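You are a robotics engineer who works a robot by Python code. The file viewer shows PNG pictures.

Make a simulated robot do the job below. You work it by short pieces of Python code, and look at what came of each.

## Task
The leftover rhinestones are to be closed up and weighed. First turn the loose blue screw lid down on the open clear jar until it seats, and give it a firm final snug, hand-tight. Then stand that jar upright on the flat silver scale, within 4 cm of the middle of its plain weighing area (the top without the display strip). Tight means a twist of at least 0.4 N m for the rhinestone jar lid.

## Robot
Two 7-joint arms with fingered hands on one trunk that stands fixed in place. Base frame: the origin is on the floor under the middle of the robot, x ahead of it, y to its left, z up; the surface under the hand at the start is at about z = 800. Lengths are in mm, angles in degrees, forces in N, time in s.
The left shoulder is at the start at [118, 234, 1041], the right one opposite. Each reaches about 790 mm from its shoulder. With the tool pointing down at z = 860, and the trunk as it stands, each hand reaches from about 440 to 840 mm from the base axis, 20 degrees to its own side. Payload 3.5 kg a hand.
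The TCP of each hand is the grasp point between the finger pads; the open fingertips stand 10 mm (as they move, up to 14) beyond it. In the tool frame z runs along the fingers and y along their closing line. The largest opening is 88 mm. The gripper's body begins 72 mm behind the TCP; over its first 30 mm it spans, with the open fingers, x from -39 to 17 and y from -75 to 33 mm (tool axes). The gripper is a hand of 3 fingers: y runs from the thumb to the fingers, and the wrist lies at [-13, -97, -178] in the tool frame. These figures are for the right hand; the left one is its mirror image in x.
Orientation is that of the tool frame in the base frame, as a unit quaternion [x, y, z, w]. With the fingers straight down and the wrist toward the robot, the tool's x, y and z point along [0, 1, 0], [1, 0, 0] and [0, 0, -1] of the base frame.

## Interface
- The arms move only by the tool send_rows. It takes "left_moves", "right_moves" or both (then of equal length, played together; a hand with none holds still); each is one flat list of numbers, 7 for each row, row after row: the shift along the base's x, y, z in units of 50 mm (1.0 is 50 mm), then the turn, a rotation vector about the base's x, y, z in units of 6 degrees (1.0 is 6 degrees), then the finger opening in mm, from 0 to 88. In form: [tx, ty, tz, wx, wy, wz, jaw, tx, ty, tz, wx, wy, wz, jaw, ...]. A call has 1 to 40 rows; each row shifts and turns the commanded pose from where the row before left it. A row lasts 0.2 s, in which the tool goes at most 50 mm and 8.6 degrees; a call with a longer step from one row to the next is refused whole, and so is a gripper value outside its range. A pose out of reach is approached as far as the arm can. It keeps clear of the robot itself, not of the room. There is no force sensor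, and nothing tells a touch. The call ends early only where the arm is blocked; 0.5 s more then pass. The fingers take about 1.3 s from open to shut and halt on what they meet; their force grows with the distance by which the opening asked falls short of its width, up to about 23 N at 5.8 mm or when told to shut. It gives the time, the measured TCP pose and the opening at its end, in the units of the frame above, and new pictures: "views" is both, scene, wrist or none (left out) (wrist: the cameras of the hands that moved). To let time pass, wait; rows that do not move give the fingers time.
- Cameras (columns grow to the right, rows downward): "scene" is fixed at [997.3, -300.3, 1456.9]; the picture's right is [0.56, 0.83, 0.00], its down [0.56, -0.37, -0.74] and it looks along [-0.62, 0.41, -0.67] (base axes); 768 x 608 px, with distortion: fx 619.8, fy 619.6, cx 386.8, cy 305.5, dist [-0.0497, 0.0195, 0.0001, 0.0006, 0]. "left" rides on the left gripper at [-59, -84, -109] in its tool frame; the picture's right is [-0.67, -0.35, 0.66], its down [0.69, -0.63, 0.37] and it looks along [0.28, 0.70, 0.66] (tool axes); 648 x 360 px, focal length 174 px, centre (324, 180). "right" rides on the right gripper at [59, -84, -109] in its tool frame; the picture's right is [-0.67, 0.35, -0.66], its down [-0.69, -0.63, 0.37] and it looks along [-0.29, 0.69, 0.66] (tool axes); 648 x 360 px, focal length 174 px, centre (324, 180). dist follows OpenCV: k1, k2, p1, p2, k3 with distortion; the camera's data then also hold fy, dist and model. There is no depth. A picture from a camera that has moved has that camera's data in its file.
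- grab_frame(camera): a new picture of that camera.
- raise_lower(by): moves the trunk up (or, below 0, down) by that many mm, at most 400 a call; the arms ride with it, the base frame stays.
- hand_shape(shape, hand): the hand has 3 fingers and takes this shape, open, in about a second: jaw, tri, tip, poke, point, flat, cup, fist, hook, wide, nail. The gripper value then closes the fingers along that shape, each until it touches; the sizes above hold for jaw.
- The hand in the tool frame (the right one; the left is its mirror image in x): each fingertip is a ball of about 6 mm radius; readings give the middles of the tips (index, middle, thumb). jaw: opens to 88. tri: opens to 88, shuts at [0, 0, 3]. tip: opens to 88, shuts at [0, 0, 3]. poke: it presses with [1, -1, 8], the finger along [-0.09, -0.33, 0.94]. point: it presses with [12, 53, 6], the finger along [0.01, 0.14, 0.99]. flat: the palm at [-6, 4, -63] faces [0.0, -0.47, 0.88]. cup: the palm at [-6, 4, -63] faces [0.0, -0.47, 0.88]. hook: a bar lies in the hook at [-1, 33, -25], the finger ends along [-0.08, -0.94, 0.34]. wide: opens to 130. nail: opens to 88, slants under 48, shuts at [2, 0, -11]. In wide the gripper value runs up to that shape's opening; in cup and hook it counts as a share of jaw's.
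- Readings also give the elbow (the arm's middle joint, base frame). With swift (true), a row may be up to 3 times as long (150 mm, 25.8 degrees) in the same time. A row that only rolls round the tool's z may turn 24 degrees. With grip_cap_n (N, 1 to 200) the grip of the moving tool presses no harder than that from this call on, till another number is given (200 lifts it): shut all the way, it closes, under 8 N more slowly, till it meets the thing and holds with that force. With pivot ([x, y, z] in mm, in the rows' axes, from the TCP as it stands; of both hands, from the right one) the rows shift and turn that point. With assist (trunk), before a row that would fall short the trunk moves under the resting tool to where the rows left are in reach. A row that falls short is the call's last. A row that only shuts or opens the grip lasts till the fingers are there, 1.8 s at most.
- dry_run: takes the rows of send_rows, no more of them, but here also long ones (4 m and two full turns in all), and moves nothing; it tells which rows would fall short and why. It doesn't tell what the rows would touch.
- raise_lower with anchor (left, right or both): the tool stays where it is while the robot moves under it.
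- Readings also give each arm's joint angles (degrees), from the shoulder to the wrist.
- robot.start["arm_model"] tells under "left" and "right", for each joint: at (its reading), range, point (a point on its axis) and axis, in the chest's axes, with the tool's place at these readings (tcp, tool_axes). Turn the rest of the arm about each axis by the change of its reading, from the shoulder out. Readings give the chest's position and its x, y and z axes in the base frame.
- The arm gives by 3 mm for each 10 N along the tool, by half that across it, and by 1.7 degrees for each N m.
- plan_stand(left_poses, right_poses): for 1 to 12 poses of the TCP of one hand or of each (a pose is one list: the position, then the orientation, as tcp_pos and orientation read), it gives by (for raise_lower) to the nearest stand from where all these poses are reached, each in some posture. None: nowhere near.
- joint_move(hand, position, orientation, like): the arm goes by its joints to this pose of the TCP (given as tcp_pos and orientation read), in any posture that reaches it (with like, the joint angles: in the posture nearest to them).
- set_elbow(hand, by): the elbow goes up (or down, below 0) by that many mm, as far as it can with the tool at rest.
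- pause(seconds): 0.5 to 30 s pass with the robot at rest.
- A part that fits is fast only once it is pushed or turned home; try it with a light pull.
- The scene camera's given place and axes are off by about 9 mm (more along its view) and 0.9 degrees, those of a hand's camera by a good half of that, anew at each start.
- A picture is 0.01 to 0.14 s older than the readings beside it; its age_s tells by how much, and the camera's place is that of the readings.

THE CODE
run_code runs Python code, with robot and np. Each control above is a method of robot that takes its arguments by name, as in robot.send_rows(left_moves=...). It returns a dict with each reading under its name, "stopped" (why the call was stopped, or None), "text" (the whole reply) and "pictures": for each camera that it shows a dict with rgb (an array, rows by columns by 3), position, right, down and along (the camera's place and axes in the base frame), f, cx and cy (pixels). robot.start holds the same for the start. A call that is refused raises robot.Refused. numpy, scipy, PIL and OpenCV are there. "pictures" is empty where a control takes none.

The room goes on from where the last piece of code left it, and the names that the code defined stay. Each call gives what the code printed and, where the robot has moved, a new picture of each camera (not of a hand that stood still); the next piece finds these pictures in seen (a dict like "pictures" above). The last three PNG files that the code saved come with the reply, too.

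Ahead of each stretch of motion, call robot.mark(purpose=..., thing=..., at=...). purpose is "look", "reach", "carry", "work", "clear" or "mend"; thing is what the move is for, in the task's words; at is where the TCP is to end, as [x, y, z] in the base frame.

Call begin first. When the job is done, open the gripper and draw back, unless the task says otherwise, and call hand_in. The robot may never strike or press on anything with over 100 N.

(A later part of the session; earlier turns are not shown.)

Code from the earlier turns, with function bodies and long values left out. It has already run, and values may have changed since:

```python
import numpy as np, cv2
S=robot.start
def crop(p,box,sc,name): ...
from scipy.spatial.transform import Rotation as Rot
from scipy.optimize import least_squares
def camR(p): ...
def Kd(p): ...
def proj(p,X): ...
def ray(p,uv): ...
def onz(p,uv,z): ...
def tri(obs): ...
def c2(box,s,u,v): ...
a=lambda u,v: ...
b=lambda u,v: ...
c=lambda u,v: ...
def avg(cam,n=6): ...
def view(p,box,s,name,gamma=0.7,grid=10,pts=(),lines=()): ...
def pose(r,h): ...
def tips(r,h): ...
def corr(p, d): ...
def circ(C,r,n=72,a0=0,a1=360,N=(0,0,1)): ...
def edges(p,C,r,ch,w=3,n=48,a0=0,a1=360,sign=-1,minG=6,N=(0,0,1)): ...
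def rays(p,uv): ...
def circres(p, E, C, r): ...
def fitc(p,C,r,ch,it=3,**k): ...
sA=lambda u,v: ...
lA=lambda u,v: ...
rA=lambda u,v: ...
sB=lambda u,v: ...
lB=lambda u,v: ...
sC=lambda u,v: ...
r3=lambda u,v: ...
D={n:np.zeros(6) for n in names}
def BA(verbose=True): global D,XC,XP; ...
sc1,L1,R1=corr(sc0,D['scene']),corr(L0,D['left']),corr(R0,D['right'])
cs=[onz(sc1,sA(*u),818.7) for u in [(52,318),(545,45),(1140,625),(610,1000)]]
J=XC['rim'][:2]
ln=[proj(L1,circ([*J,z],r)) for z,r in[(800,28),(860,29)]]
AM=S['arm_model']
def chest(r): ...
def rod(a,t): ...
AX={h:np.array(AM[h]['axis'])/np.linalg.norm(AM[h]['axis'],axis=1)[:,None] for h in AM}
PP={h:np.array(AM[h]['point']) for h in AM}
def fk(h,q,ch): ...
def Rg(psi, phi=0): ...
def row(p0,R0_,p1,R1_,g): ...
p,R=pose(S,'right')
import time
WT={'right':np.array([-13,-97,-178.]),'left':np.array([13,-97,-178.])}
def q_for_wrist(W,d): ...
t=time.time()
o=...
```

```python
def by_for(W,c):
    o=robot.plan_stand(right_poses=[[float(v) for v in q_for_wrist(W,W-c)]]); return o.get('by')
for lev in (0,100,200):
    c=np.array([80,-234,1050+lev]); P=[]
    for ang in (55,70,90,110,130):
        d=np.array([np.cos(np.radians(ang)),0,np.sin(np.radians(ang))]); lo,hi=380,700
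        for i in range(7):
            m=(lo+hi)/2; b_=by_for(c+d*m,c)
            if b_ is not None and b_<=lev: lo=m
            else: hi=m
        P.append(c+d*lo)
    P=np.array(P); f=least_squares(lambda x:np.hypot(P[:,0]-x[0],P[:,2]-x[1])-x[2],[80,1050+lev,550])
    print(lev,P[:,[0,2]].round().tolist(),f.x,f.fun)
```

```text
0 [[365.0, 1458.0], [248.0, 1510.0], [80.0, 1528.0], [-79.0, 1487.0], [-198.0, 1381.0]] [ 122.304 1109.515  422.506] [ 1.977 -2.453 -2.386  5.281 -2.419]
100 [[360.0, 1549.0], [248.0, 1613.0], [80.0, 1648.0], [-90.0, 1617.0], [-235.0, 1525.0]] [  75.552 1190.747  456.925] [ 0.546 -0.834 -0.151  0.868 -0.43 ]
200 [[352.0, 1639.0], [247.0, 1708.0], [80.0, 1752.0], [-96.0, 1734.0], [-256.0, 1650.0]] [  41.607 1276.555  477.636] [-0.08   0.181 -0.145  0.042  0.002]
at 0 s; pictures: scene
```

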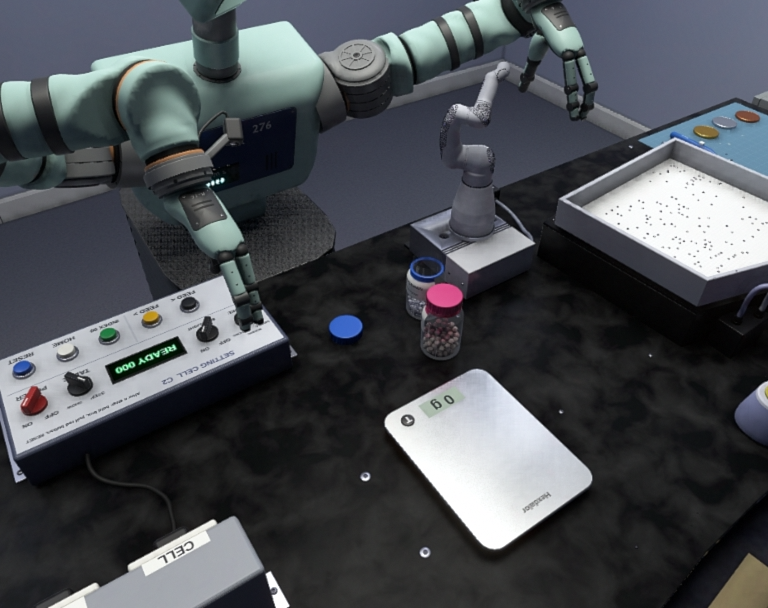

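```python
def chest_guess(by):
    th=np.radians(np.interp(by,[0,200,330],[16.56,6,0])); x=np.interp(by,[0,100,200,330],[58.8,20,-12,-40])
    return np.array([x,0,1039.+by]),Rot.from_euler('y',th).as_matrix()
def ik(h,p,R,q0,ch,it=40,lam=3.):
    q=np.array(q0,float); rg=np.array(AM[h]['range'])
    for i in range(it):
        t,Rt,pts,ax=fk(h,q,ch); e=np.r_[p-t,200*Rot.from_matrix(R@Rt.T).as_rotvec()]
        if np.abs(e).max()<.3: return q,True
        Jm=np.vstack([np.cross(ax,t-pts).T,200*ax.T]); dq=np.degrees(Jm.T@np.linalg.solve(Jm@Jm.T+lam**2*np.eye(6),e))
        dq*=min(1,20/np.abs(dq).max()); q=np.clip(q+dq,rg[:,0]+2,rg[:,1]-2)
    return q,False
def caps(a,b,r,r2=None,n=None):
    a,b=np.array(a,float),np.array(b,float); r2=r if r2 is None else r2; n=n or max(2,int(np.linalg.norm(b-a)/(.6*min(r,r2)))+1)
    return np.c_[np.linspace(a,b,n),np.linspace(r,r2,n)]
def hand_sph(h,g):
    o=g/2+6; k=(88-g)/88
    s=np.vstack([caps([5,o,2],[9,min(o+8,54)-6*k,-30],7),caps([9,min(o+8,54)-6*k,-30],[9,24,-68],8),
      caps([-9,o,3],[-13,min(o+8,54)-6*k,-30],7),caps([-13,min(o+8,54)-6*k,-30],[-14,24,-72],8),
      caps([0,-o,1],[3,-o+2-15*k,-45],7,10),caps([3,-o+2-15*k,-45],[3,-35,-88],12,16),
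      caps([-5,10,-80],[-12,-50,-120],20,26),caps([-13,-70,-142],[-13,-97,-178],43,48),caps([59,-84,-109],[66,-100,-125],16),caps([60,-100,-130],[20,-90,-160],7)])
    if h=='left': s[:,0]*=-1
    return s
def body_sph(h,p,R,g,pts=None):
    s=hand_sph(h,g); s[:,:3]=p+s[:,:3]@R.T
    if pts is not None: s=np.vstack([s,caps(pts[5],pts[3],46,52),caps(pts[3],pts[1],52,55)])
    return s
BOX={'table':([227,-900,0],[950,900,799]),'plinth':([303,211,0],[458,352,862]),'ctrl':([270,-520,0],[430,-82,880]),'knobs':([285,-520,0],[410,-105,902]),'scale':([582,-34,0],[801,132,819]),'tray':([470,385,0],[850,800,900])}
OBS={'model':np.vstack([caps([383,280,870],[383,280,950],46,28),caps([383,280,980],[350,240,990],28),caps([350,240,990],[350,245,1070],25,22),caps([350,245,1070],[388,270,1072],20),caps([388,270,1072],[369,313,1122],18,16)]),
     'pink':caps([512,119.3,815],[512,119.3,877],30,29,8)}
def clear(s,extra={}):
    o={}
    for k,(a_,b_) in BOX.items():
        d=np.maximum(np.maximum(np.array(a_)-s[:,:3],s[:,:3]-np.array(b_)),0); o[k]=(np.linalg.norm(d,axis=1)-s[:,3]).min()
    for k,t in {**OBS,**extra}.items(): o[k]=(np.linalg.norm(s[:,None,:3]-t[None,:,:3],axis=2)-s[:,None,3]-t[None,:,3]).min()
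    return o
def worst(o): k=min(o,key=o.get); return k,round(o[k])
def Rside(hd,tilt,up=False):
    z=np.array([np.cos(np.radians(hd))*np.cos(np.radians(tilt)),np.sin(np.radians(hd))*np.cos(np.radians(tilt)),-np.sin(np.radians(tilt))])
    y=np.array([-np.sin(np.radians(hd)),np.cos(np.radians(hd)),0])*(-1 if up else 1)
    return np.c_[np.cross(y,z),y,z]
rng=np.random.default_rng(0)
def sols(h,p,R,ch,n=25):
    rg=np.array(AM[h]['range']); out=[]
    for i in range(n):
        q,ok=ik(h,p,R,rng.uniform(rg[:,0],rg[:,1]),ch)
        if ok: out.append(q)
    return out
JP=np.array([433.3,149.3,835])
for hd in (-15,0,15,30,45):
    for tilt in (20,30,40):
        print(hd,tilt,{k:round(v) for k,v in clear(body_sph('left',JP,Rside(hd,tilt),76)).items() if v<70})
for by in (100,200,280):
    ch=chest_guess(by)
    for hd in (0,20):
        R=Rside(hd,30); print('by',by,'hd',hd)
        for q in sorted(sols('left',JP,R,ch,30),key=lambda q:q[0]):
            pts=fk('left',q,ch)[2]; s=np.vstack([caps(pts[5],pts[3],46,52),caps(pts[3],pts[1],52,55)])
            if abs(q[4])<170 and q[5]<0 or True: print('  ',q.round(),pts[3].round(),worst(clear(s)))
```

```text
-15 20 {'table': 20, 'plinth': -4, 'model': 31, 'pink': 53}
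-15 30 {'table': 20, 'plinth': -4, 'model': 30, 'pink': 53}
-15 40 {'table': 20, 'plinth': -4, 'model': 29, 'pink': 54}
0 20 {'table': 20, 'plinth': 3, 'model': 31, 'pink': 42}
0 30 {'table': 20, 'plinth': 3, 'model': 31, 'pink': 42}
0 40 {'table': 20, 'plinth': 3, 'model': 32, 'pink': 42}
15 20 {'table': 20, 'plinth': 11, 'ctrl': 45, 'knobs': 68, 'model': 36, 'pink': 31}
15 30 {'table': 20, 'plinth': 10, 'ctrl': 53, 'model': 35, 'pink': 31}
15 40 {'table': 20, 'plinth': 9, 'ctrl': 68, 'model': 35, 'pink': 31}
30 20 {'table': 20, 'plinth': 15, 'ctrl': 14, 'knobs': 36, 'model': 46, 'pink': 20}
30 30 {'table': 20, 'plinth': 14, 'ctrl': 27, 'knobs': 43, 'model': 44, 'pink': 20}
30 40 {'table': 20, 'plinth': 14, 'ctrl': 48, 'knobs': 57, 'model': 42, 'pink': 20}
45 20 {'table': 20, 'plinth': 21, 'ctrl': -7, 'knobs': 16, 'model': 51, 'pink': 10}
45 30 {'table': 20, 'plinth': 21, 'ctrl': 11, 'knobs': 25, 'model': 51, 'pink': 10}
45 40 {'table': 20, 'plinth': 20, 'ctrl': 37, 'knobs': 43, 'model': 51, 'pink': 10}
by 100 hd 0
   [  1.  -8. -32. 116. -43. -96. 161.] [ 29. 184. 836.] ('table', 47)
   [   7.   -0.  -37.  116.  -33. -108.  170.] [ 55. 220. 830.] ('table', 42)
   [   7.   -0.  -37.  116.  -33. -108.  170.] [ 55. 220. 830.] ('table', 42)
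   [   7.   -0.  -37.  116.  -33. -108.  170.] [ 55. 220. 830.] ('table', 42)
   [  16.   11.  -45.  117.  -11. -130. -170.] [108. 274. 835.] ('table', 35)
   [ 22.  17. -51. 117.  72. 143. -88.] [141. 299. 846.] ('table', 31)
   [  27.   21.  -55.  117.   19. -154. -142.] [164. 312. 857.] ('table', 29)
   [ 110.   11. -135.  117. -162.  123.   30.] [ 371.  157. 1162.] ('model', 44)
   [ 110.   11. -135.  117. -162.  123.   30.] [ 371.  157. 1162.] ('model', 44)
   [ 110.   11. -135.  117. -162.  123.   30.] [ 371.  157. 1162.] ('model', 44)
by 100 hd 20
   [ 20.  -2. -39. 103.  49. 150. -94.] [123. 203. 838.] ('table', 25)
   [  95.   19. -115.  104.  137. -162.  -42.] [ 376.  214. 1099.] ('model', -29)
   [ 102.   15. -122.  104. -162.  140.   15.] [ 376.  183. 1129.] ('model', 9)
   [ 105.   13. -126.  104. -154.  133.   22.] [ 374.  169. 1141.] ('model', 26)
   [ 106.   12. -127.  104. -151.  130.   24.] [ 373.  163. 1145.] ('model', 33)
by 200 hd 0
   [ -6. -21. -16.  92.  76.  65. -49.] [ -2. 125. 957.] ('table', 68)
   [ -6. -21. -16.  92. -69. -65. 166.] [ -2. 125. 957.] ('table', 68)
   [  1.  -6. -29.  92.  83.  86. -53.] [ 25. 195. 936.] ('table', 68)
   [ 13.  10. -46.  93.  89. 110. -55.] [ 83. 267. 939.] ('table', 68)
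   [ 23.  18. -59.  93.  93. 127. -55.] [135. 301. 959.] ('table', 68)
   [  28.   21.  -66.   94.   15. -134. -134.] [162. 311. 973.] ('table', 68)
   [  43.   25.  -84.   94.   46. -148. -107.] [ 226.  317. 1016.] ('model', 32)
   [  55.   25.  -98.   94.   65. -152.  -90.] [ 268.  303. 1054.] ('model', 6)
   [  60.   24. -104.   94.  128.  150.  -29.] [ 285.  291. 1072.] ('model', -7)
   [  90.    3. -142.   93. -162.  112.   31.] [ 327.  152. 1177.] ('model', 57)
   [  90.    3. -142.   93. -162.  112.   31.] [ 327.  152. 1177.] ('model', 57)
   [  92.    0. -145.   93.   92. -108.  -76.] [ 324.  139. 1182.] ('table', 68)
   [  92.   -0. -145.   92.   92. -108.  -76.] [ 323.  137. 1183.] ('table', 68)
by 200 hd 20
   [  8. -21. -17.  78.  63. 100. -49.] [ 58. 122. 959.] ('ctrl', 46)
   [ 11. -14. -26.  78.  67. 111. -53.] [ 73. 153. 949.] ('ctrl', 46)
   [ 22.   2. -45.  79.  74. 140. -62.] [129. 219. 951.] ('ctrl', 46)
   [  23.    2.  -46.   79.    4. -141. -133.] [133. 221. 952.] ('ctrl', 46)
   [ 32.   9. -59.  79.  75. 162. -70.] [176. 248. 970.] ('ctrl', 46)
   [ 32.   9. -59.  79.  75. 162. -70.] [176. 248. 970.] ('ctrl', 46)
   [  65.   15. -104.   79.  105. -162.  -62.] [ 297.  236. 1081.] ('model', -19)
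   [  65.   15. -104.   79.  105. -162.  -62.] [ 297.  236. 1081.] ('model', -19)
   [  65.   15. -104.   79.  105. -162.  -62.] [ 297.  236. 1081.] ('model', -19)
   [  83.    5. -128.   79. -162.  127.   16.] [ 322.  170. 1147.] ('model', 36)
   [  84.    5. -130.   79. -159.  125.   17.] [ 322.  166. 1150.] ('model', 41)
by 280 hd 0
   [  14.    5.  -48.   69.  -26.  -98. -154.] [  89.  242. 1026.] ('table', 68)
   [ 24.  12. -66.  69. 107. 112. -30.] [ 138.  269. 1045.] ('table', 68)
   [  27.   13.  -70.   69.    5. -114. -134.] [ 149.  272. 1050.] ('table', 68)
   [ 36.  16. -85.  69. 121. 121. -24.] [ 188.  275. 1073.] ('model', 63)
   [  42.   16.  -95.   69.   36. -123. -112.] [ 213.  270. 1091.] ('model', 52)
   [  46.   15. -101.   69.   43. -124. -108.] [ 226.  264. 1102.] ('model', 44)
   [  59.   10. -121.   69.  162.  119.    4.] [ 263.  226. 1142.] ('model', 31)
by 280 hd 20
   [ 22.  -8. -39.  49.  87. 114. -31.] [ 126.  174. 1046.] ('ctrl', 46)
   [ 35.   2. -70.  50. 115. 130. -27.] [ 180.  204. 1068.] ('ctrl', 46)
   [  39.    3.  -79.   50.   40. -131. -108.] [ 195.  205. 1078.] ('ctrl', 46)
   [  64.   -4. -131.   49.   93. -114.  -93.] [ 255.  154. 1150.] ('ctrl', 46)
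   [  64.   -4. -132.   49. -162.  114.   12.] [ 255.  154. 1150.] ('ctrl', 46)
   [  64.   -4. -132.   49. -162.  114.   12.] [ 255.  154. 1150.] ('ctrl', 46)
   [  64.   -4. -132.   49. -162.  114.   12.] [ 255.  154. 1150.] ('ctrl', 46)
   [  64.   -4. -132.   49. -162.  114.   12.] [ 255.  154. 1150.] ('ctrl', 46)
   [  66.   -6. -137.   49. -154.  110.   16.] [ 256.  143. 1157.] ('ctrl', 46)
   [  69.   -9. -145.   49. -143.  105.   20.] [ 255.  129. 1164.] ('ctrl', 45)
at 0 s; pictures: none, as the robot has not moved
```

```python
def follow(h,poses,q,ch):
    out=[]
    for p,R in poses:
        q,ok=ik(h,p,R,q,ch); out.append((q,ok))
    return out
def interp(p0,Ra,p1,Rb,n):
    w=Rot.from_matrix(Rb@Ra.T).as_rotvec()
    return [(np.array(p0)+(np.array(p1)-p0)*t,Rot.from_rotvec(w*t).as_matrix()@Ra) for t in np.linspace(0,1,n+1)[1:]]
for by in (200,250):
    ch=chest_guess(by); p,R=pose(S,'right')
    q=follow('right',interp(p+[0,0,by],R,[412,20,808],Rg(60),20),AM['right']['at'],ch)[-1]; print('by',by,'lid',q[0].round(),q[1],fk('right',q[0],ch)[2][3].round())
    for W in ([433,149],[420,20],[460,0]):
        q0=follow('right',interp([412,20,808],Rg(60),[*W,892],Rg(60),5),q[0],ch)[-1][0]
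        up=follow('right',[(np.array([*W,892.]),Rg(a_)) for a_ in range(60,201,10)],q0,ch); dn=follow('right',[(np.array([*W,892.]),Rg(a_)) for a_ in range(60,-121,-10)],q0,ch)
        nu=[o[1] for o in up+[(0,False)]].index(False)-1; nd=[o[1] for o in dn+[(0,False)]].index(False)-1
        print('  ',W,60+10*nu,up[nu][0].round(),60-10*nd,dn[nd][0].round())
# what the real controller gives at the present height
p,R=pose(S,'right')
for sg in (1,-1):
    rows=row(p,R,[420,20,892],Rg(40),60)+[0,0,0,0,0,sg*10/6,60]*20
    print(robot.dry_run(right_moves=rows)['text'])
```

```text
by 200 lid [ 71.  31. -97.  91.  48. -34.  51.] True [ 315. -310. 1133.]
   [433, 149] 130 [ 82.  -9. -72.  21. 140. -88. -69.] -40 [  82.  -16.  -82.   46.   82. -117.  161.]
   [420, 20] 200 [  85.   -1.  -88.   33.  156. -129. -104.] -30 [  69.   15.  -79.   93.   79. -131.  167.]
   [460, 0] 160 [  82.    7.  -82.   30.  156. -113.  -88.] -40 [  75.   15.  -83.   84.   84. -124.  169.]
by 250 lid [  66.   24. -102.   78.   46.  -24.   48.] True [ 298. -285. 1161.]
   [433, 149] 110 [ 73.  -5. -77.  29. 131. -67. -60.] -30 [  73.  -18.  -83.   39.   65. -101.  143.]
   [420, 20] 160 [  88.   -5. -145.   27.  -25.   95.   12.] -70 [  41.  -18.  -33.   59.   33. -147.  170.]
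   [460, 0] 140 [  84.   -1. -145.   19.  -19.   93.   23.] -50 [  59.    5.  -69.   67.   67. -128.  165.]
right hand would fall short: row 14, 15, 16, 17, 18, 19, 20, 21 (row 14: joint 5 at its end (1 is at the shoulder); short by 2.0 mm and 3.0 degrees; another posture of the arm reaches the last pose; with assist the robot looks for a place from which the rows are in reach)
right fingertips at the last pose, as now bent (base frame): [[399.0, -25.0, 891.0], [386.0, -19.0, 890.0], [444.0, 63.0, 892.0]]
right hand would fall short: row 11, 12, 13, 14, 15, 16, 17, 18, 19, 20, 21 (row 11: the arm would meet the robot's body; short by 0.0 mm and 4.0 degrees; another posture of the arm reaches the last pose; with assist the robot looks for a place from which the rows are in reach)
right fingertips at the last pose, as now bent (base frame): [[375.0, -2.0, 891.0], [369.0, 11.0, 890.0], [466.0, 37.0, 892.0]]
at 0 s; pictures: scene
```

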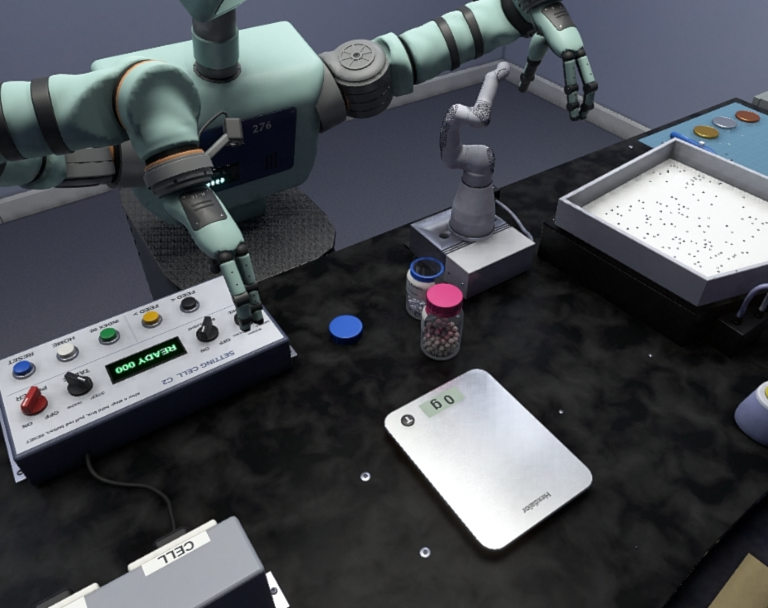

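```python
from scipy.interpolate import PchipInterpolator
def path(keys,vmax=38,wmax=7.5,ease=True):
    # keys: (p,R,g); smooth way through them, sampled into rows
    P=np.array([k[0] for k in keys],float); G=np.array([k[2] for k in keys],float); Rs=[k[1] for k in keys]
    ws=[Rot.from_matrix(Rs[i+1]@Rs[i].T).as_rotvec() for i in range(len(keys)-1)]
    d=[max(np.linalg.norm(P[i+1]-P[i])/vmax,np.degrees(np.linalg.norm(ws[i]))/wmax,.3) for i in range(len(keys)-1)]
    T=np.r_[0,np.cumsum(d)]; f=PchipInterpolator(T,P); 
    def at(t):
        i=min(np.searchsorted(T,t,side='right')-1,len(d)-1); return f(t),Rot.from_rotvec(ws[i]*(t-T[i])/d[i]).as_matrix()@Rs[i],float(np.interp(t,T,G))
    tt=np.linspace(0,T[-1],400); A=[at(t) for t in tt]
    ds=[max(np.linalg.norm(A[i+1][0]-A[i][0])/vmax,np.degrees(Rot.from_matrix(A[i+1][1]@A[i][1].T).magnitude())/wmax,1e-6) for i in range(399)]
    s=np.r_[0,np.cumsum(ds)]; return A[0],at,tt,s
def sample(pth,n=None):
    a0,at,tt,s=pth; n=n or int(np.ceil(s[-1]+1.2))
    w=np.ones(n); 
    if n>=4: w[0]=.55;w[-1]=.35;w[-2]=.75
    u=np.r_[0,np.cumsum(w)]/w.sum()*s[-1]
    return [at(t) for t in np.interp(u,s,tt)]
def rows_of(ps): 
    return [float(v) for a_,b_ in zip(ps[:-1],ps[1:]) for v in row(a_[0],a_[1],b_[0],b_[1],b_[2])]
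def sim(h,ps,q,ch,extra={},pr=True):
    for p,R,g in ps:
        q,ok=ik(h,p,R,q,ch); pts=fk(h,q,ch)[2]
        if pr: print(p.round(),q.round(),ok,pts[3].round(),worst(clear(body_sph(h,p,R,g,pts),extra)))
    return q
pL,RL=pose(S,'left'); RJ=Rside(18,30)
for by in (200,240):
    ch=chest_guess(by); q=follow('left',interp(pL+[0,0,by],RL,pL,RL,5),AM['left']['at'],ch)[-1][0]
    ps=sample(path([(pL,RL,88),(np.array([480,200,1130]),Rside(-30,60),84),(np.array([440,130,1010]),Rside(5,36),80),(JP-RJ[:,2]*50+[0,0,25],RJ,78),(JP,RJ,76)]))
    print(by); sim('left',ps,q,ch)
```

```text
200
[ 461.  318. 1110.] [ 50.  87. -34. 121.  92. -84.  75.] True [ 150.  519. 1255.] ('model', 17)
[ 465.  311. 1113.] [ 52.  86. -34. 121.  91. -86.  81.] True [ 156.  517. 1254.] ('model', 17)
[ 469.  298. 1118.] [ 54.  84. -36. 123.  89. -90.  92.] True [ 166.  512. 1251.] ('model', 22)
[ 473.  284. 1122.] [ 57.  81. -38. 124.  88. -94. 104.] True [ 177.  507. 1248.] ('model', 31)
[ 476.  272. 1125.] [ 59.  79. -40. 125.  87. -99. 116.] True [ 189.  501. 1246.] ('model', 40)
[ 478.  259. 1127.] [  62.   77.  -42.  126.   86. -105.  128.] True [ 202.  494. 1243.] ('model', 51)
[ 479.  246. 1129.] [  64.   74.  -45.  127.   87. -110.  141.] True [ 215.  485. 1242.] ('model', 64)
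[ 480.  233. 1130.] [  67.   72.  -48.  128.   88. -117.  154.] True [ 229.  475. 1242.] ('model', 77)
[ 480.  221. 1130.] [  70.   69.  -51.  128.   91. -123.  167.] True [ 243.  464. 1243.] ('model', 92)
[ 480.  208. 1130.] [  81.   69.  -63.  129.   93. -122.  170.] False [ 254.  452. 1274.] ('model', 97)
[ 480.  196. 1129.] [  99.   69.  -85.  129.   92. -114.  170.] False [ 262.  430. 1332.] ('model', 93)
[ 477.  181. 1120.] [ 114.   62. -104.  129.   92. -109.  170.] False [ 273.  391. 1379.] ('model', 82)
[ 471.  165. 1103.] [ 128.   50. -123.  129.   92. -100.  170.] False [ 279.  323. 1429.] ('model', 68)
[ 464.  150. 1079.] [ 142.   28. -140.  127.   92.  -79.  170.] False [ 264.  203. 1470.] ('model', 58)
[ 455.  138. 1052.] [ 152.   -2. -145.  126.   92.  -56.  170.] False [ 206.   48. 1445.] ('model', 58)
[ 445.  131. 1024.] [ 162.  -21. -145.  126.   91.  -36.  170.] False [ 142.  -23. 1401.] ('model', 54)
[434. 130. 994.] [ 163.  -21. -145.  125.   90.  -39.  170.] False [ 136.  -24. 1404.] ('model', 41)
[418. 131. 962.] [ 168.  -21. -145.  118.  162.   -8.  170.] False [ 117.  -26. 1413.] ('model', 36)
[403. 133. 928.] [ 168.  -21. -145.  117.  162.   -6.  170.] False [ 117.  -26. 1413.] ('model', 39)
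[393. 135. 893.] [ 168.  -21. -145.  116.  162.   -5.  170.] False [ 117.  -26. 1413.] ('plinth', 33)
[404. 141. 860.] [ 168.  -21. -145.  114.  162.   -3.  170.] False [ 117.  -26. 1413.] ('plinth', 20)
[423. 147. 843.] [ 168.  -21. -145.  112.  162.   -1.  170.] False [ 117.  -26. 1413.] ('plinth', 14)
[433. 149. 835.] [ 168.  -21. -145.  112.  162.   -1.  170.] False [ 117.  -26. 1413.] ('plinth', 12)
240
[ 461.  318. 1110.] [ 45.  82. -36. 119.  85. -81.  74.] True [ 147.  517. 1271.] ('model', 17)
[ 465.  311. 1113.] [ 46.  81. -36. 120.  83. -83.  80.] True [ 152.  515. 1269.] ('model', 17)
[ 469.  298. 1118.] [ 48.  79. -37. 121.  81. -87.  91.] True [ 162.  510. 1264.] ('model', 22)
[ 473.  284. 1122.] [ 50.  77. -39. 122.  80. -92. 103.] True [ 172.  505. 1260.] ('model', 31)
[ 476.  272. 1125.] [ 52.  75. -40. 124.  78. -97. 115.] True [ 183.  498. 1256.] ('model', 40)
[ 478.  259. 1127.] [  53.   72.  -42.  125.   78. -102.  126.] True [ 194.  490. 1251.] ('model', 51)
[ 479.  246. 1129.] [  55.   69.  -44.  126.   78. -109.  139.] True [ 207.  482. 1247.] ('model', 64)
[ 480.  233. 1130.] [  58.   67.  -46.  126.   79. -115.  151.] True [ 220.  471. 1243.] ('model', 77)
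[ 480.  221. 1130.] [  60.   64.  -49.  126.   81. -122.  164.] True [ 233.  459. 1240.] ('model', 92)
[ 480.  208. 1130.] [  53.   53.  -39.  126.   85. -141.  170.] False [ 243.  430. 1185.] ('model', 67)
[ 480.  196. 1129.] [  52.   48.  -39.  125.   90. -154.  170.] False [ 251.  411. 1169.] ('model', 55)
[ 477.  181. 1120.] [  69.   56.  -63.  126.   91. -143.  170.] False [ 273.  418. 1248.] ('model', 82)
[ 471.  165. 1103.] [  91.   55.  -91.  126.   92. -131.  170.] False [ 296.  386. 1328.] ('model', 68)
[ 464.  150. 1079.] [ 113.   42. -118.  124.   92. -113.  170.] False [ 310.  303. 1407.] ('model', 58)
[ 455.  138. 1052.] [ 133.   14. -143.  120.   94.  -79.  170.] False [ 279.  144. 1460.] ('model', 58)
[ 445.  131. 1024.] [ 147.  -21. -145.  121.   91.  -49.  170.] False [ 178.  -14. 1412.] ('model', 54)
[434. 130. 994.] [ 150.  -21. -145.  119.   95.  -43.  170.] False [ 169.  -16. 1419.] ('model', 41)
[418. 131. 962.] [ 150.  -21. -145.  117.   97.  -42.  170.] False [ 167.  -16. 1421.] ('model', 36)
[403. 133. 928.] [ 151.  -21. -145.  115.   99.  -40.  170.] False [ 166.  -17. 1421.] ('model', 39)
[393. 135. 893.] [ 149.  -21. -145.  112.  103.  -39.  170.] False [ 172.  -15. 1417.] ('plinth', 33)
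[404. 141. 860.] [ 126.  -21. -145.  106.  100.  -63.  170.] False [ 233.    6. 1342.] ('plinth', 20)
[423. 147. 843.] [ 115.  -21. -145.  100.  100.  -68.  170.] False [ 251.   19. 1300.] ('plinth', 14)
[433. 149. 835.] [ 111.  -21. -145.   98.   99.  -72.  170.] False [ 255.   24. 1284.] ('plinth', 12)
at 0 s; pictures: none, as the robot has not moved
```

```python
for hd in (20,30,40,50):
    for tilt in (25,32,40):
        print(hd,tilt,{k:round(v) for k,v in clear(body_sph('left',JP,Rside(hd,tilt,True),76)).items() if v<70})
RJ=Rside(38,32,True)
for by in (150,200,250):
    ch=chest_guess(by); print('by',by)
    for q in sorted(sols('left',JP,RJ,ch,20),key=lambda q:q[0]):
        pts=fk('left',q,ch)[2]; s=np.vstack([caps(pts[5],pts[3],46,52),caps(pts[3],pts[1],52,55)])
        print('  ',q.round(),pts[3].round(),worst(clear(s)))
for by in (200,):
    ch=chest_guess(by); q=follow('left',interp(pL+[0,0,by],RL,pL,RL,5),AM['left']['at'],ch)[-1][0]
    ps=sample(path([(pL,RL,88),(np.array([470,170,1130]),Rside(70,60,True),84),(np.array([420,110,1000]),Rside(45,40,True),80),(JP-RJ[:,2]*50+[0,0,25],RJ,78),(JP,RJ,76)]))
    print(by); sim('left',ps,q,ch)
```

```text
20 25 {'table': 13, 'plinth': 13, 'model': 47, 'pink': 22}
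20 32 {'table': 24, 'plinth': 13, 'model': 34, 'pink': 21}
20 40 {'table': 24, 'plinth': 11, 'model': 12, 'pink': 20}
30 25 {'table': 13, 'plinth': 16, 'model': 50, 'pink': 15}
30 32 {'table': 24, 'plinth': 16, 'model': 50, 'pink': 14}
30 40 {'table': 24, 'plinth': 16, 'model': 32, 'pink': 13}
40 25 {'table': 13, 'plinth': 20, 'model': 52, 'pink': 9}
40 32 {'table': 24, 'plinth': 20, 'model': 52, 'pink': 8}
40 40 {'table': 24, 'plinth': 21, 'model': 50, 'pink': 8}
50 25 {'table': 13, 'plinth': 26, 'model': 56, 'pink': 5}
50 32 {'table': 24, 'plinth': 26, 'model': 56, 'pink': 4}
50 40 {'table': 24, 'plinth': 26, 'model': 56, 'pink': 4}
by 150
   [-12. -21. -11. 119.   0. -43. -71.] [-26. 127. 911.] ('plinth', 70)
   [-12. -21. -11. 119.   0. -43. -71.] [-26. 127. 911.] ('plinth', 70)
   [ -3.   7. -26. 120. -12. -55. -25.] [  7. 262. 884.] ('plinth', 70)
   [  1.  14. -31. 120. 134.  61. 135.] [ 28. 298. 887.] ('plinth', 68)
   [ 10.  27. -42. 120. 130.  71. 149.] [ 77. 356. 906.] ('plinth', 63)
by 200
   [-11. -19.  -8. 107. 162.  32.  91.] [-27. 139. 955.] ('plinth', 70)
   [ -5.   4. -24. 108. -19. -43. -26.] [ -5. 248. 935.] ('plinth', 70)
   [  45.   43.  -88.  109.  127.   89. -170.] [ 222.  396. 1059.] ('model', 29)
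   [ 53.  42. -98. 109.   5. -94.  72.] [ 252.  385. 1084.] ('model', 17)
   [  63.   40. -109.  109.   11.  -99.   84.] [ 283.  365. 1113.] ('model', 7)
by 250
   [ -9. -14.  -8.  95. 160.  22. 104.] [-20. 161. 997.] ('plinth', 70)
   [ 15.  29. -56.  96. -25. -60.  31.] [  97.  359. 1021.] ('model', 65)
   [ 23.  33. -67.  96. -20. -68.  43.] [ 135.  374. 1042.] ('model', 56)
   [  51.   36. -103.   97.    0.  -88.   78.] [ 244.  361. 1120.] ('model', 23)
   [  72.   25. -131.   96.   20.  -98.  106.] [ 306.  287. 1181.] ('model', -5)
200
[ 461.  318. 1110.] [ 50.  87. -34. 121.  92. -84.  75.] True [ 150.  519. 1255.] ('model', 17)
[ 464.  299. 1116.] [ 55.  83. -36. 122.  92. -91.  78.] True [ 170.  511. 1250.] ('model', 16)
[ 467.  263. 1123.] [  63.   76.  -41.  124.   92. -102.   82.] True [ 207.  491. 1244.] ('model', 27)
[ 469.  230. 1128.] [  69.   69.  -47.  124.   92. -111.   86.] True [ 239.  467. 1243.] ('model', 43)
[ 470.  202. 1130.] [  75.   64.  -52.  124.   92. -118.   89.] True [ 266.  441. 1245.] ('model', 59)
[ 470.  178. 1130.] [  79.   58.  -56.  124.   92. -124.   90.] True [ 286.  417. 1247.] ('model', 75)
[ 468.  159. 1126.] [  80.   55.  -59.  125.   89. -126.   88.] True [ 298.  400. 1243.] ('model', 78)
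[ 458.  140. 1103.] [  78.   51.  -63.  128.   82. -128.   87.] True [ 304.  389. 1225.] ('model', 58)
[ 445.  125. 1072.] [  74.   48.  -67.  131.   73. -129.   86.] True [ 306.  379. 1200.] ('model', 36)
[ 432.  115. 1038.] [  71.   45.  -73.  132.   63. -128.   84.] True [ 304.  373. 1174.] ('model', 20)
[ 421.  110. 1004.] [  68.   44.  -80.  132.   51. -124.   80.] True [ 298.  371. 1154.] ('model', 16)
[412. 111. 968.] [  65.   43.  -87.  131.   40. -121.   79.] True [ 291.  372. 1137.] ('model', 19)
[405. 115. 932.] [  63.   42.  -94.  128.   30. -117.   79.] True [ 284.  371. 1122.] ('model', 17)
[400. 121. 896.] [  61.   41. -100.  123.   21. -113.   80.] True [ 279.  369. 1110.] ('model', 22)
[408. 132. 862.] [  61.   40. -105.  117.   15. -107.   82.] True [ 278.  368. 1106.] ('model', 20)
[425. 144. 843.] [  62.   40. -107.  112.   12. -101.   83.] True [ 280.  367. 1110.] ('model', 12)
[433. 149. 835.] [  62.   40. -108.  109.   11.  -99.   83.] True [ 281.  367. 1112.] ('model', 7)
at 0 s; pictures: none, as the robot has not moved
```

```python
robot.mark(purpose="reach",thing="open clear jar",at=[461,318,1330])
r=robot.raise_lower(by=220,anchor="right"); print(r['text'])
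```

```text
time: 4.0
left_tcp_pos: [462.4, 319.3, 1330.0]
left_orientation: [0.707, 0.707, 0.0, 0.001]
left_finger_gap: 87.7
left_shape: jaw
left_fingertips: [[-5.1, 48.6, 1.7], [9.0, 49.9, 2.9], [0.0, -49.6, 0.9]]
left_joint angles: [86.4, 87.2, -46.9, 105.4, 122.3, -106.4, 74.5]
left_elbow: [168.1, 494.2, 1373.6]
right_tcp_pos: [494.8, -158.0, 1026.1]
right_orientation: [0.707, 0.707, -0.001, -0.001]
right_finger_gap: 87.8
right_shape: jaw
right_fingertips: [[4.8, 50.0, 2.5], [-8.9, 49.8, 2.9], [-0.4, -50.1, 0.4]]
right_joint angles: [86.0, 59.1, -94.1, 113.5, 68.0, -72.4, 109.3]
right_elbow: [284.5, -410.5, 1314.2]
trunk travel left (down, up): [-345.0, 110.0]
chest position: [-16.8, 1.0, 1270.4]
chest axes: [[0.9994, 0.0, -0.0359], [0.0, 1.0, -0.0006], [0.0359, 0.0006, 0.9994]]
at 4 s; pictures: scene, left
```

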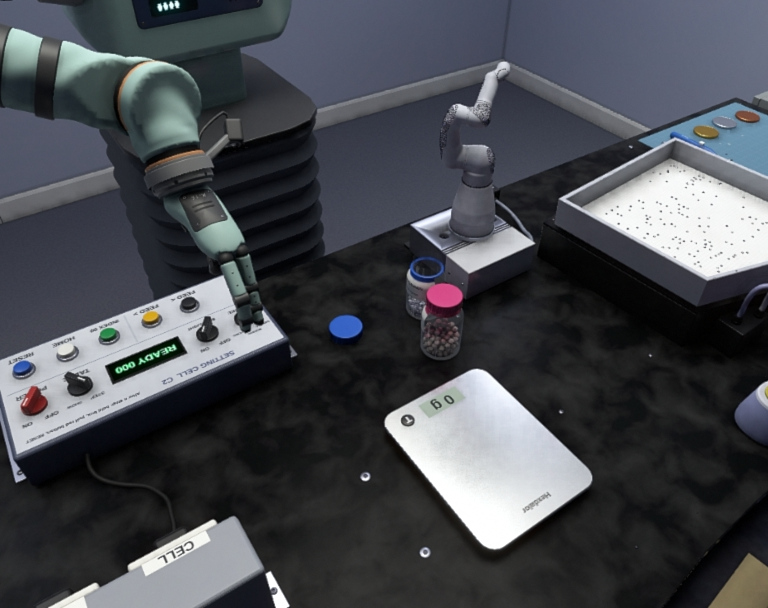

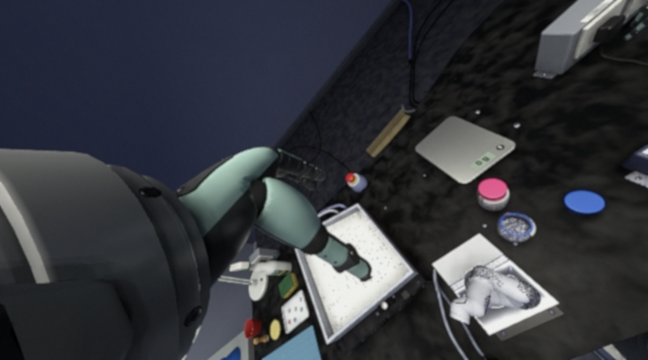

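```python
r_up=r; ch=chest(r)
L2=avg('left'); L2c=corr(L2,D['left'])
def sph_lines(p,s):
    out=[]
    for x in s:
        v=x[:3]-p['position']
        if v@p['along']<x[3]+5: continue
        out.append(proj(p,circ(x[:3],x[3],20,N=v+[.01,.02,0])))
    return out
view(L2c,(420,165,620,345),6,'a.png',lines=sph_lines(L2c,OBS['model'][::2]))
view(sc1,(400,50,560,300),4,'b.png',lines=sph_lines(sc1,OBS['model'][::2]),grid=20)
# right arm: lid pick-up and turning range
pR,RR=pose(r,'right')
for W in ([425,20],[440,0]):
  for sg in (1,-1):
    rows=row(pR,RR,[*W,892],Rg(60),60)+[0,0,0,0,0,sg*10/6,60]*16
    print(W,sg,robot.dry_run(right_moves=rows)['text'].split('\n')[0])
RJ=Rside(33,31,True); pL,RL=pose(r,'left')
PRE=JP-RJ[:,2]*55+[0,0,25]
for q in sorted(sols('left',PRE,RJ,ch,40),key=lambda q:q[0]):
    pts=fk('left',q,ch)[2]; s=np.vstack([caps(pts[5],pts[3],46,52),caps(pts[3],pts[1],52,55)])
    print('  ',q.round(),pts[3].round(),worst(clear(s)))
```

```text
left diff 2.1963062985825332
[425, 20] 1 right hand would fall short: row 14, 15, 16, 17 (row 14: the arm is stretched; short by 3.0 mm and 6.0 degrees; the last pose is in reach with the trunk moved by -100.0 mm; with assist the robot looks for a place from which the rows are in reach)
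[425, 20] -1 right hand would fall short: row 14, 15, 16, 17 (row 14: the arm would meet the robot's body; short by 0.0 mm and 9.0 degrees; another posture of the arm reaches the last pose; with assist the robot looks for a place from which the rows are in reach)
[440, 0] 1 right hand would fall short: row 13, 14, 15, 16, 17 (row 13: the arm is stretched; short by 2.0 mm and 5.0 degrees; the last pose is in reach with the trunk moved by -100.0 mm; with assist the robot looks for a place from which the rows are in reach)
[440, 0] -1 right hand would fall short: row 14, 15, 16, 17 (row 14: the arm would meet the robot's body; short by 0.0 mm and 4.0 degrees; another posture of the arm reaches the last pose; with assist the robot looks for a place from which the rows are in reach)
   [-24. -21. -15. 114.   7. -34. -85.] [ -69.  123. 1004.] ('model', 100)
   [  3.  26. -49. 116. -20. -63.  10.] [ 45. 355. 990.] ('model', 100)
   [  9.  31. -55. 116. -18. -69.  19.] [  74.  373. 1003.] ('model', 97)
   [ 11.  32. -58. 116. -17. -71.  22.] [  85.  379. 1008.] ('model', 95)
   [ 15.  35. -63. 116. -15. -75.  28.] [ 106.  388. 1019.] ('model', 91)
   [ 18.  36. -66. 116. -14. -78.  33.] [ 120.  393. 1027.] ('model', 88)
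   [ 29.  40. -78. 117.  -8. -86.  46.] [ 167.  401. 1056.] ('model', 76)
   [ 31.  40. -80. 117.  -7. -88.  49.] [ 177.  401. 1062.] ('model', 73)
   [ 36.  41. -86. 117.  -4. -91.  55.] [ 196.  399. 1076.] ('model', 68)
   [ 37.  41. -87. 117.  -3. -92.  56.] [ 201.  398. 1079.] ('model', 67)
   [ 47.  41. -97. 117.   3. -98.  67.] [ 236.  388. 1106.] ('model', 52)
   [  51.   40. -101.  117.  123.  100. -170.] [ 249.  382. 1117.] ('model', 45)
   [  72.   31. -124.  116.   22. -112.  100.] [ 313.  316. 1184.] ('model', 12)
   [  72.   31. -125.  116.   23. -112.  101.] [ 315.  313. 1186.] ('model', 11)
   [  78.   26. -131.  116.   28. -114.  109.] [ 326.  286. 1203.] ('model', 14)
   [  80.   24. -134.  116.   31. -115.  113.] [ 330.  272. 1211.] ('model', 17)
   [  84.   20. -138.  116.   35. -116.  119.] [ 335.  248. 1223.] ('model', 26)
at 4 s; pictures: scene, a.png, b.png
```

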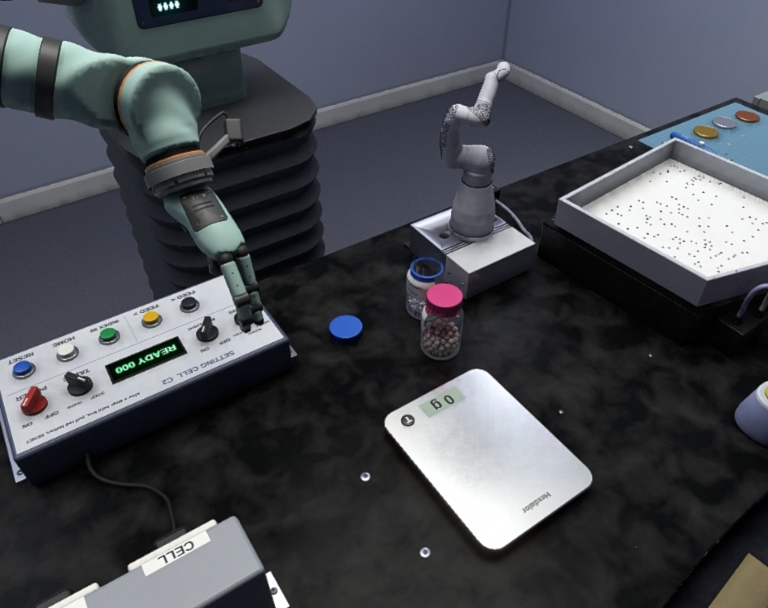

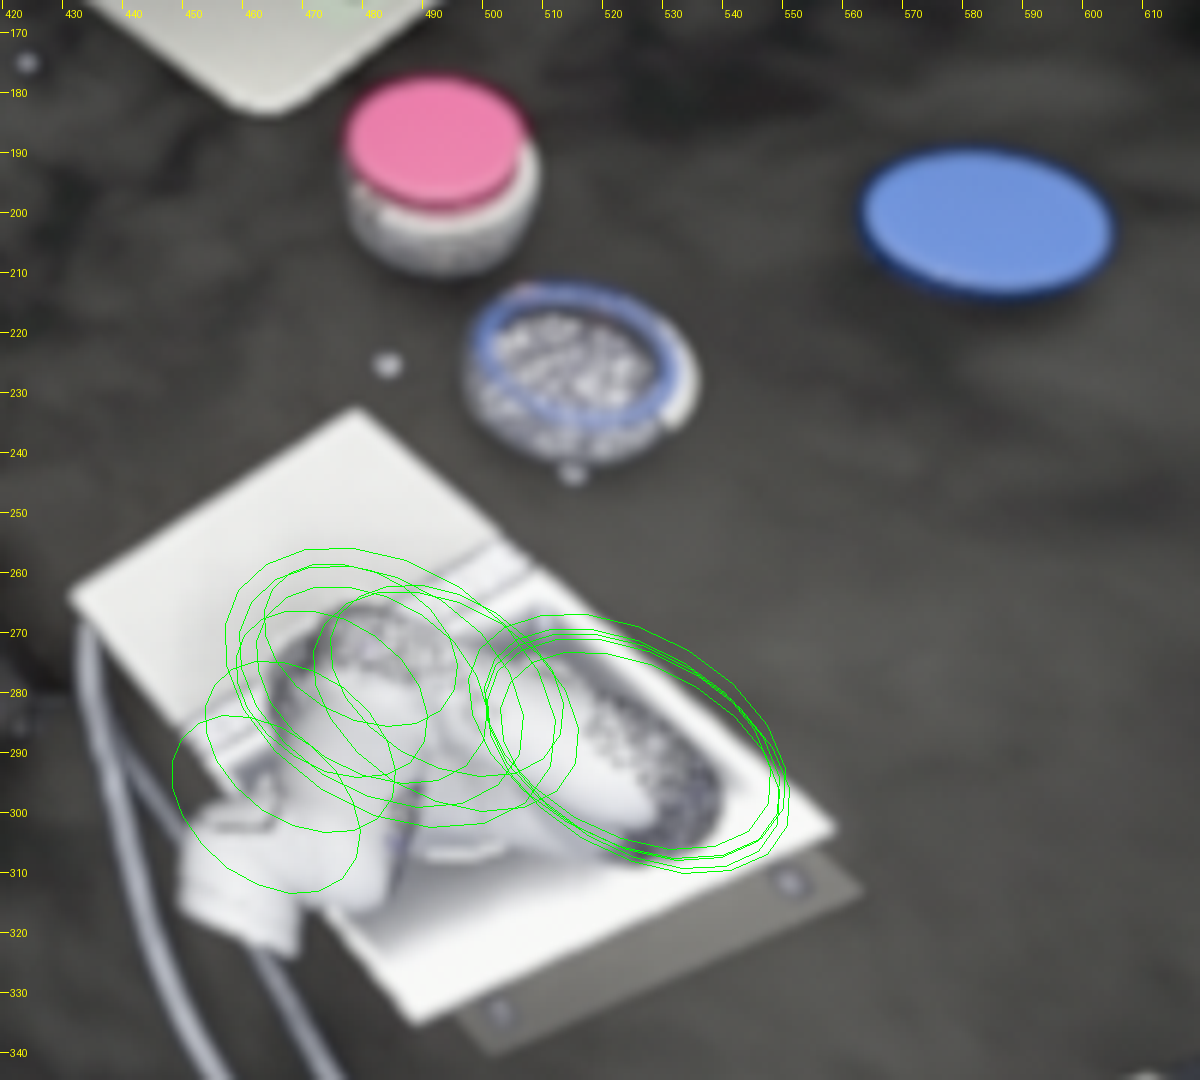

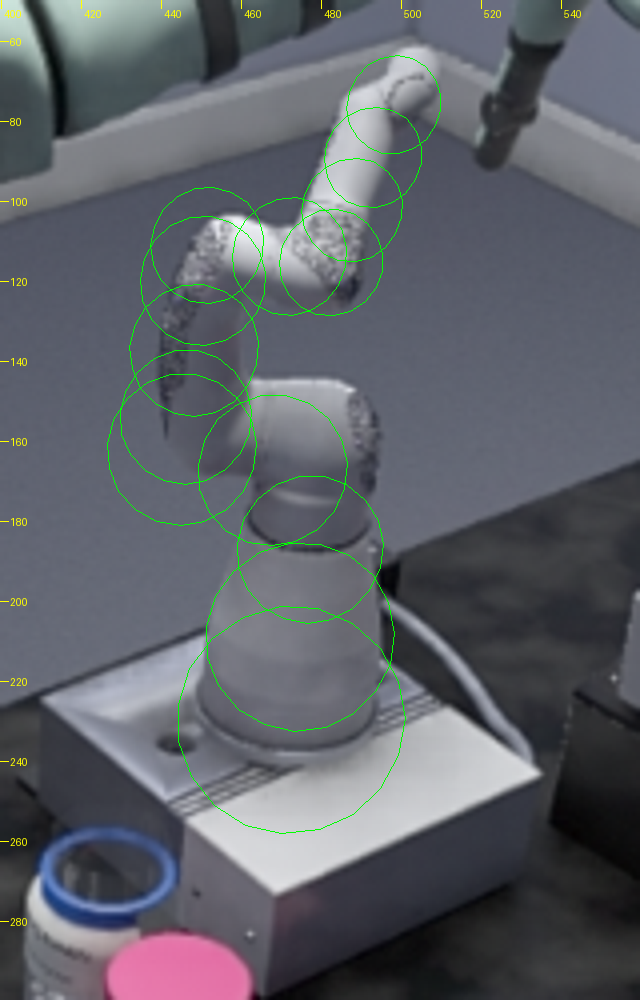

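```python
OBS['model']=np.vstack([OBS['model'],[[362,325,1125,16],[352,305,1115,14]]])
jar0=caps([433.3,149.3,815],[433.3,149.3,865],30,30,6)
q0=np.array(r['left_joint angles'])
for PRE in (JP-RJ[:,2]*55+[0,0,25], JP-RJ[:,2]*80+[0,0,50], JP-RJ[:,2]*70+[0,-30,110]):
    qg,ok=ik('left',PRE,RJ,[11,32,-58,116,-17,-71,22],ch); print(PRE,qg.round(),ok)
    for t in np.linspace(0,1,11):
        q=q0+(qg-q0)*t; p_,R_,pts,_=fk('left',q,ch)
        print('  ',p_.round(),pts[5].round(),pts[3].round(),{k:round(v) for k,v in clear(body_sph('left',p_,R_,88,pts),{'jar':jar0}).items() if v<60})
```

```text
[393.762 123.623 888.327] [ 11.  32. -58. 116. -17. -71.  22.] True
   [ 458.  318. 1332.] [ 360.  331. 1509.] [ 166.  495. 1376.] {}
   [ 492.  322. 1269.] [ 394.  312. 1446.] [ 191.  490. 1347.] {}
   [ 516.  321. 1205.] [ 415.  294. 1379.] [ 210.  484. 1313.] {}
   [ 530.  314. 1142.] [ 424.  276. 1311.] [ 222.  477. 1274.] {}
   [ 533.  301. 1082.] [ 419.  258. 1244.] [ 225.  469. 1231.] {'model': 51}
   [ 527.  282. 1026.] [ 403.  238. 1181.] [ 221.  460. 1187.] {'model': -1}
   [512. 256. 977.] [ 378.  218. 1124.] [ 208.  449. 1144.] {'model': -27}
   [489. 226. 937.] [ 344.  196. 1076.] [ 187.  435. 1102.] {'model': -34, 'pink': 51}
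   [460. 192. 909.] [ 304.  173. 1037.] [ 158.  419. 1065.] {'plinth': 41, 'model': 0, 'pink': 11, 'jar': 32}
   [428. 157. 892.] [ 262.  150. 1009.] [ 124.  400. 1033.] {'plinth': 26, 'model': 34, 'pink': 16, 'jar': 8}
   [394. 124. 888.] [219. 125. 991.] [  85.  379. 1008.] {'plinth': 45, 'pink': 57, 'jar': 33}
[375.79  111.952 926.203] [  9.  31. -57. 124. -13. -79.  18.] True
   [ 458.  318. 1332.] [ 360.  331. 1509.] [ 166.  495. 1376.] {}
   [ 489.  319. 1267.] [ 392.  309. 1445.] [ 192.  490. 1347.] {}
   [ 509.  315. 1201.] [ 410.  287. 1377.] [ 211.  484. 1312.] {}
   [ 519.  305. 1138.] [ 415.  266. 1308.] [ 223.  476. 1271.] {}
   [ 518.  288. 1079.] [ 407.  245. 1243.] [ 226.  468. 1227.] {'model': 51}
   [ 508.  264. 1026.] [ 387.  224. 1184.] [ 221.  458. 1182.] {'model': 7}
   [490. 236. 982.] [ 358.  202. 1132.] [ 207.  446. 1138.] {'model': -9}
   [466. 203. 949.] [ 322.  180. 1090.] [ 184.  432. 1096.] {'model': -8, 'pink': 44}
   [437. 170. 928.] [ 282.  157. 1059.] [ 154.  415. 1059.] {'model': 26, 'pink': 27, 'jar': 30}
   [406. 139. 921.] [ 241.  135. 1039.] [ 118.  395. 1027.] {'model': 56, 'pink': 51, 'jar': 34}
   [376. 112. 926.] [ 201.  114. 1029.] [  78.  372. 1003.] {}
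[382.978  86.621 981.053] [ 13.  24. -54. 129.  -4. -90.  12.] True
   [ 458.  318. 1332.] [ 360.  331. 1509.] [ 166.  495. 1376.] {}
   [ 486.  312. 1267.] [ 391.  303. 1446.] [ 195.  488. 1347.] {}
   [ 504.  301. 1204.] [ 407.  275. 1381.] [ 217.  479. 1311.] {}
   [ 512.  284. 1144.] [ 409.  249. 1316.] [ 231.  469. 1269.] {}
   [ 510.  260. 1089.] [ 399.  223. 1255.] [ 237.  458. 1224.] {'model': 56}
   [ 500.  230. 1043.] [ 379.  198. 1202.] [ 234.  444. 1178.] {'model': 20}
   [ 482.  197. 1006.] [ 350.  173. 1157.] [ 221.  428. 1132.] {'model': 7}
   [459. 163. 981.] [ 316.  149. 1123.] [ 200.  410. 1088.] {'model': 13, 'pink': 60}
   [434. 131. 969.] [ 279.  127. 1100.] [ 171.  389. 1050.] {'model': 42}
   [408. 104. 969.] [ 242.  107. 1087.] [ 136.  365. 1018.] {}
   [383.  87. 981.] [ 208.   88. 1083.] [ 97. 338. 993.] {}
at 4 s; pictures: none, as the robot has not moved
```

```python
def both(kl,kr,**k):
    a_,b_=path(kl,**k),path(kr,**k); n=int(np.ceil(max(a_[3][-1],b_[3][-1])+1.2)); return sample(a_,n),sample(b_,n)
def sim2(pl,pr_,r,extra={}):
    ql,qr=np.array(r['left_joint angles']),np.array(r['right_joint angles']); ch=chest(r)
    for (p,R,g),(p2,R2,g2) in zip(pl,pr_):
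        ql,ok=ik('left',p,R,ql,ch); qr,ok2=ik('right',p2,R2,qr,ch); a_=fk('left',ql,ch)[2]; b_=fk('right',qr,ch)[2]
        sl,sr=body_sph('left',p,R,g,a_),body_sph('right',p2,R2,g2,b_)
        print(p.round(),ql.round(),ok,'el',a_[3].round(),worst(clear(sl,extra)),'|',p2.round(),ok2,worst(clear(sr,extra)),'arms',round(clear(sl,{'o':sr})['o']))
LID=XC['lid'][:2]
kl=[(pL,RL,88),(np.array([410,160,1220]),Rside(60,55,True),82),(np.array([365,115,1040]),RJ,76)]
kr=[(pR,RR,88),(np.array([435,-20,940]),Rg(75),76),(np.array([*LID,862]),Rg(115),70)]
pl,pr_=both(kl,kr,vmax=40,wmax=7.8); sim2(pl,pr_,r)
print(robot.dry_run(left_moves=rows_of(pl),right_moves=rows_of(pr_))['text'])
# worst case over all elbow places
for i in (8,11,13,len(pl)-1):
    p,R,g=pl[i]; o=[]
    for q in sols('left',p,R,ch,25):
        pts=fk('left',q,ch)[2]; o.append((round(clear(body_sph('left',p,R,g,pts))['model']),pts[3].round().tolist()))
    print(i,min(o))
```

```text
[ 462.  319. 1330.] [  86.   87.  -47.  104.  122. -106.   74.] True el [ 169.  494. 1374.] ('model', 187) | [ 495. -158. 1026.] True ('knobs', 121) arms 360
[ 459.  304. 1326.] [  87.   86.  -47.  107.  121. -107.   75.] True el [ 174.  492. 1375.] ('model', 183) | [ 491. -148. 1023.] True ('knobs', 117) arms 360
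[ 452.  278. 1317.] [  88.   83.  -49.  112.  119. -109.   77.] True el [ 186.  485. 1375.] ('model', 175) | [ 484. -130. 1017.] True ('knobs', 110) arms 360
[ 446.  254. 1306.] [  90.   80.  -50.  117.  116. -110.   80.] True el [ 199.  477. 1375.] ('model', 168) | [ 477. -113. 1010.] True ('knobs', 102) arms 346
[ 439.  231. 1293.] [  91.   77.  -52.  121.  114. -112.   82.] True el [ 213.  468. 1375.] ('model', 161) | [ 470.  -97. 1002.] True ('knobs', 94) arms 318
[ 433.  211. 1279.] [  91.   74.  -54.  125.  111. -114.   84.] True el [ 227.  457. 1373.] ('model', 155) | [464. -82. 993.] True ('knobs', 85) arms 293
[ 426.  193. 1263.] [  92.   71.  -57.  128.  109. -117.   86.] True el [ 241.  445. 1371.] ('model', 150) | [458. -67. 984.] True ('knobs', 75) arms 272
[ 419.  177. 1245.] [  92.   67.  -59.  132.  106. -119.   88.] True el [ 254.  433. 1367.] ('model', 145) | [452. -54. 973.] True ('knobs', 66) arms 246
[ 413.  164. 1227.] [  92.   64.  -63.  134.  103. -122.   89.] True el [ 267.  421. 1362.] ('model', 139) | [446. -42. 963.] True ('knobs', 59) arms 218
[ 406.  153. 1207.] [  91.   61.  -65.  138.   99. -124.   90.] True el [ 277.  411. 1351.] ('model', 123) | [440. -30. 952.] True ('knobs', 53) arms 192
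[ 398.  143. 1184.] [  88.   58.  -69.  142.   92. -126.   92.] True el [ 287.  403. 1334.] ('model', 105) | [435. -20. 940.] True ('knobs', 51) arms 166
[ 391.  134. 1157.] [  84.   54.  -73.  142.   84. -130.   93.] False el [ 296.  394. 1308.] ('model', 88) | [430. -11. 927.] True ('ctrl', 47) arms 141
[ 385.  127. 1129.] [  79.   51.  -77.  142.   75. -133.   92.] False el [ 301.  387. 1276.] ('model', 74) | [425.  -2. 913.] True ('ctrl', 42) arms 120
[ 378.  121. 1101.] [  74.   48.  -82.  142.   64. -134.   89.] False el [ 301.  383. 1246.] ('model', 65) | [421.   6. 898.] True ('ctrl', 42) arms 103
[ 372.  117. 1072.] [  71.   46.  -89.  142.   52. -132.   86.] False el [ 299.  380. 1224.] ('model', 52) | [416.  13. 881.] True ('ctrl', 48) arms 91
[ 367.  115. 1050.] [  70.   45.  -95.  142.   44. -130.   84.] False el [ 298.  376. 1213.] ('model', 45) | [413.  18. 868.] True ('ctrl', 53) arms 83
[ 365.  115. 1040.] [  70.   44.  -99.  142.   40. -129.   84.] False el [ 298.  374. 1210.] ('model', 42) | [412.  20. 862.] True ('table', 53) arms 78
left hand would fall short: row 12, 13 (row 12: joint 4, 6 at its end (1 is at the shoulder); short by 26.0 mm and 5.0 degrees; another posture of the arm reaches the last pose; with assist the robot looks for a place from which the rows are in reach)
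left fingertips at the last pose, as now bent (base frame): [[390.0, 71.0, 1037.0], [397.0, 75.0, 1048.0], [337.0, 155.0, 1041.0]]
right fingertips at the last pose, as now bent (base frame): [[386.0, 62.0, 862.0], [398.0, 69.0, 861.0], [432.0, -26.0, 863.0]]
8 (94, [296.0, 393.0, 1257.0])
11 (88, [146.0, 126.0, 1017.0])
Traceback (most recent call last):
  File "code18", line 20, in <module>
    print(i,min(o))
            ~~~^^^
ValueError: min() iterable argument is empty
at 4 s; pictures: scene
```

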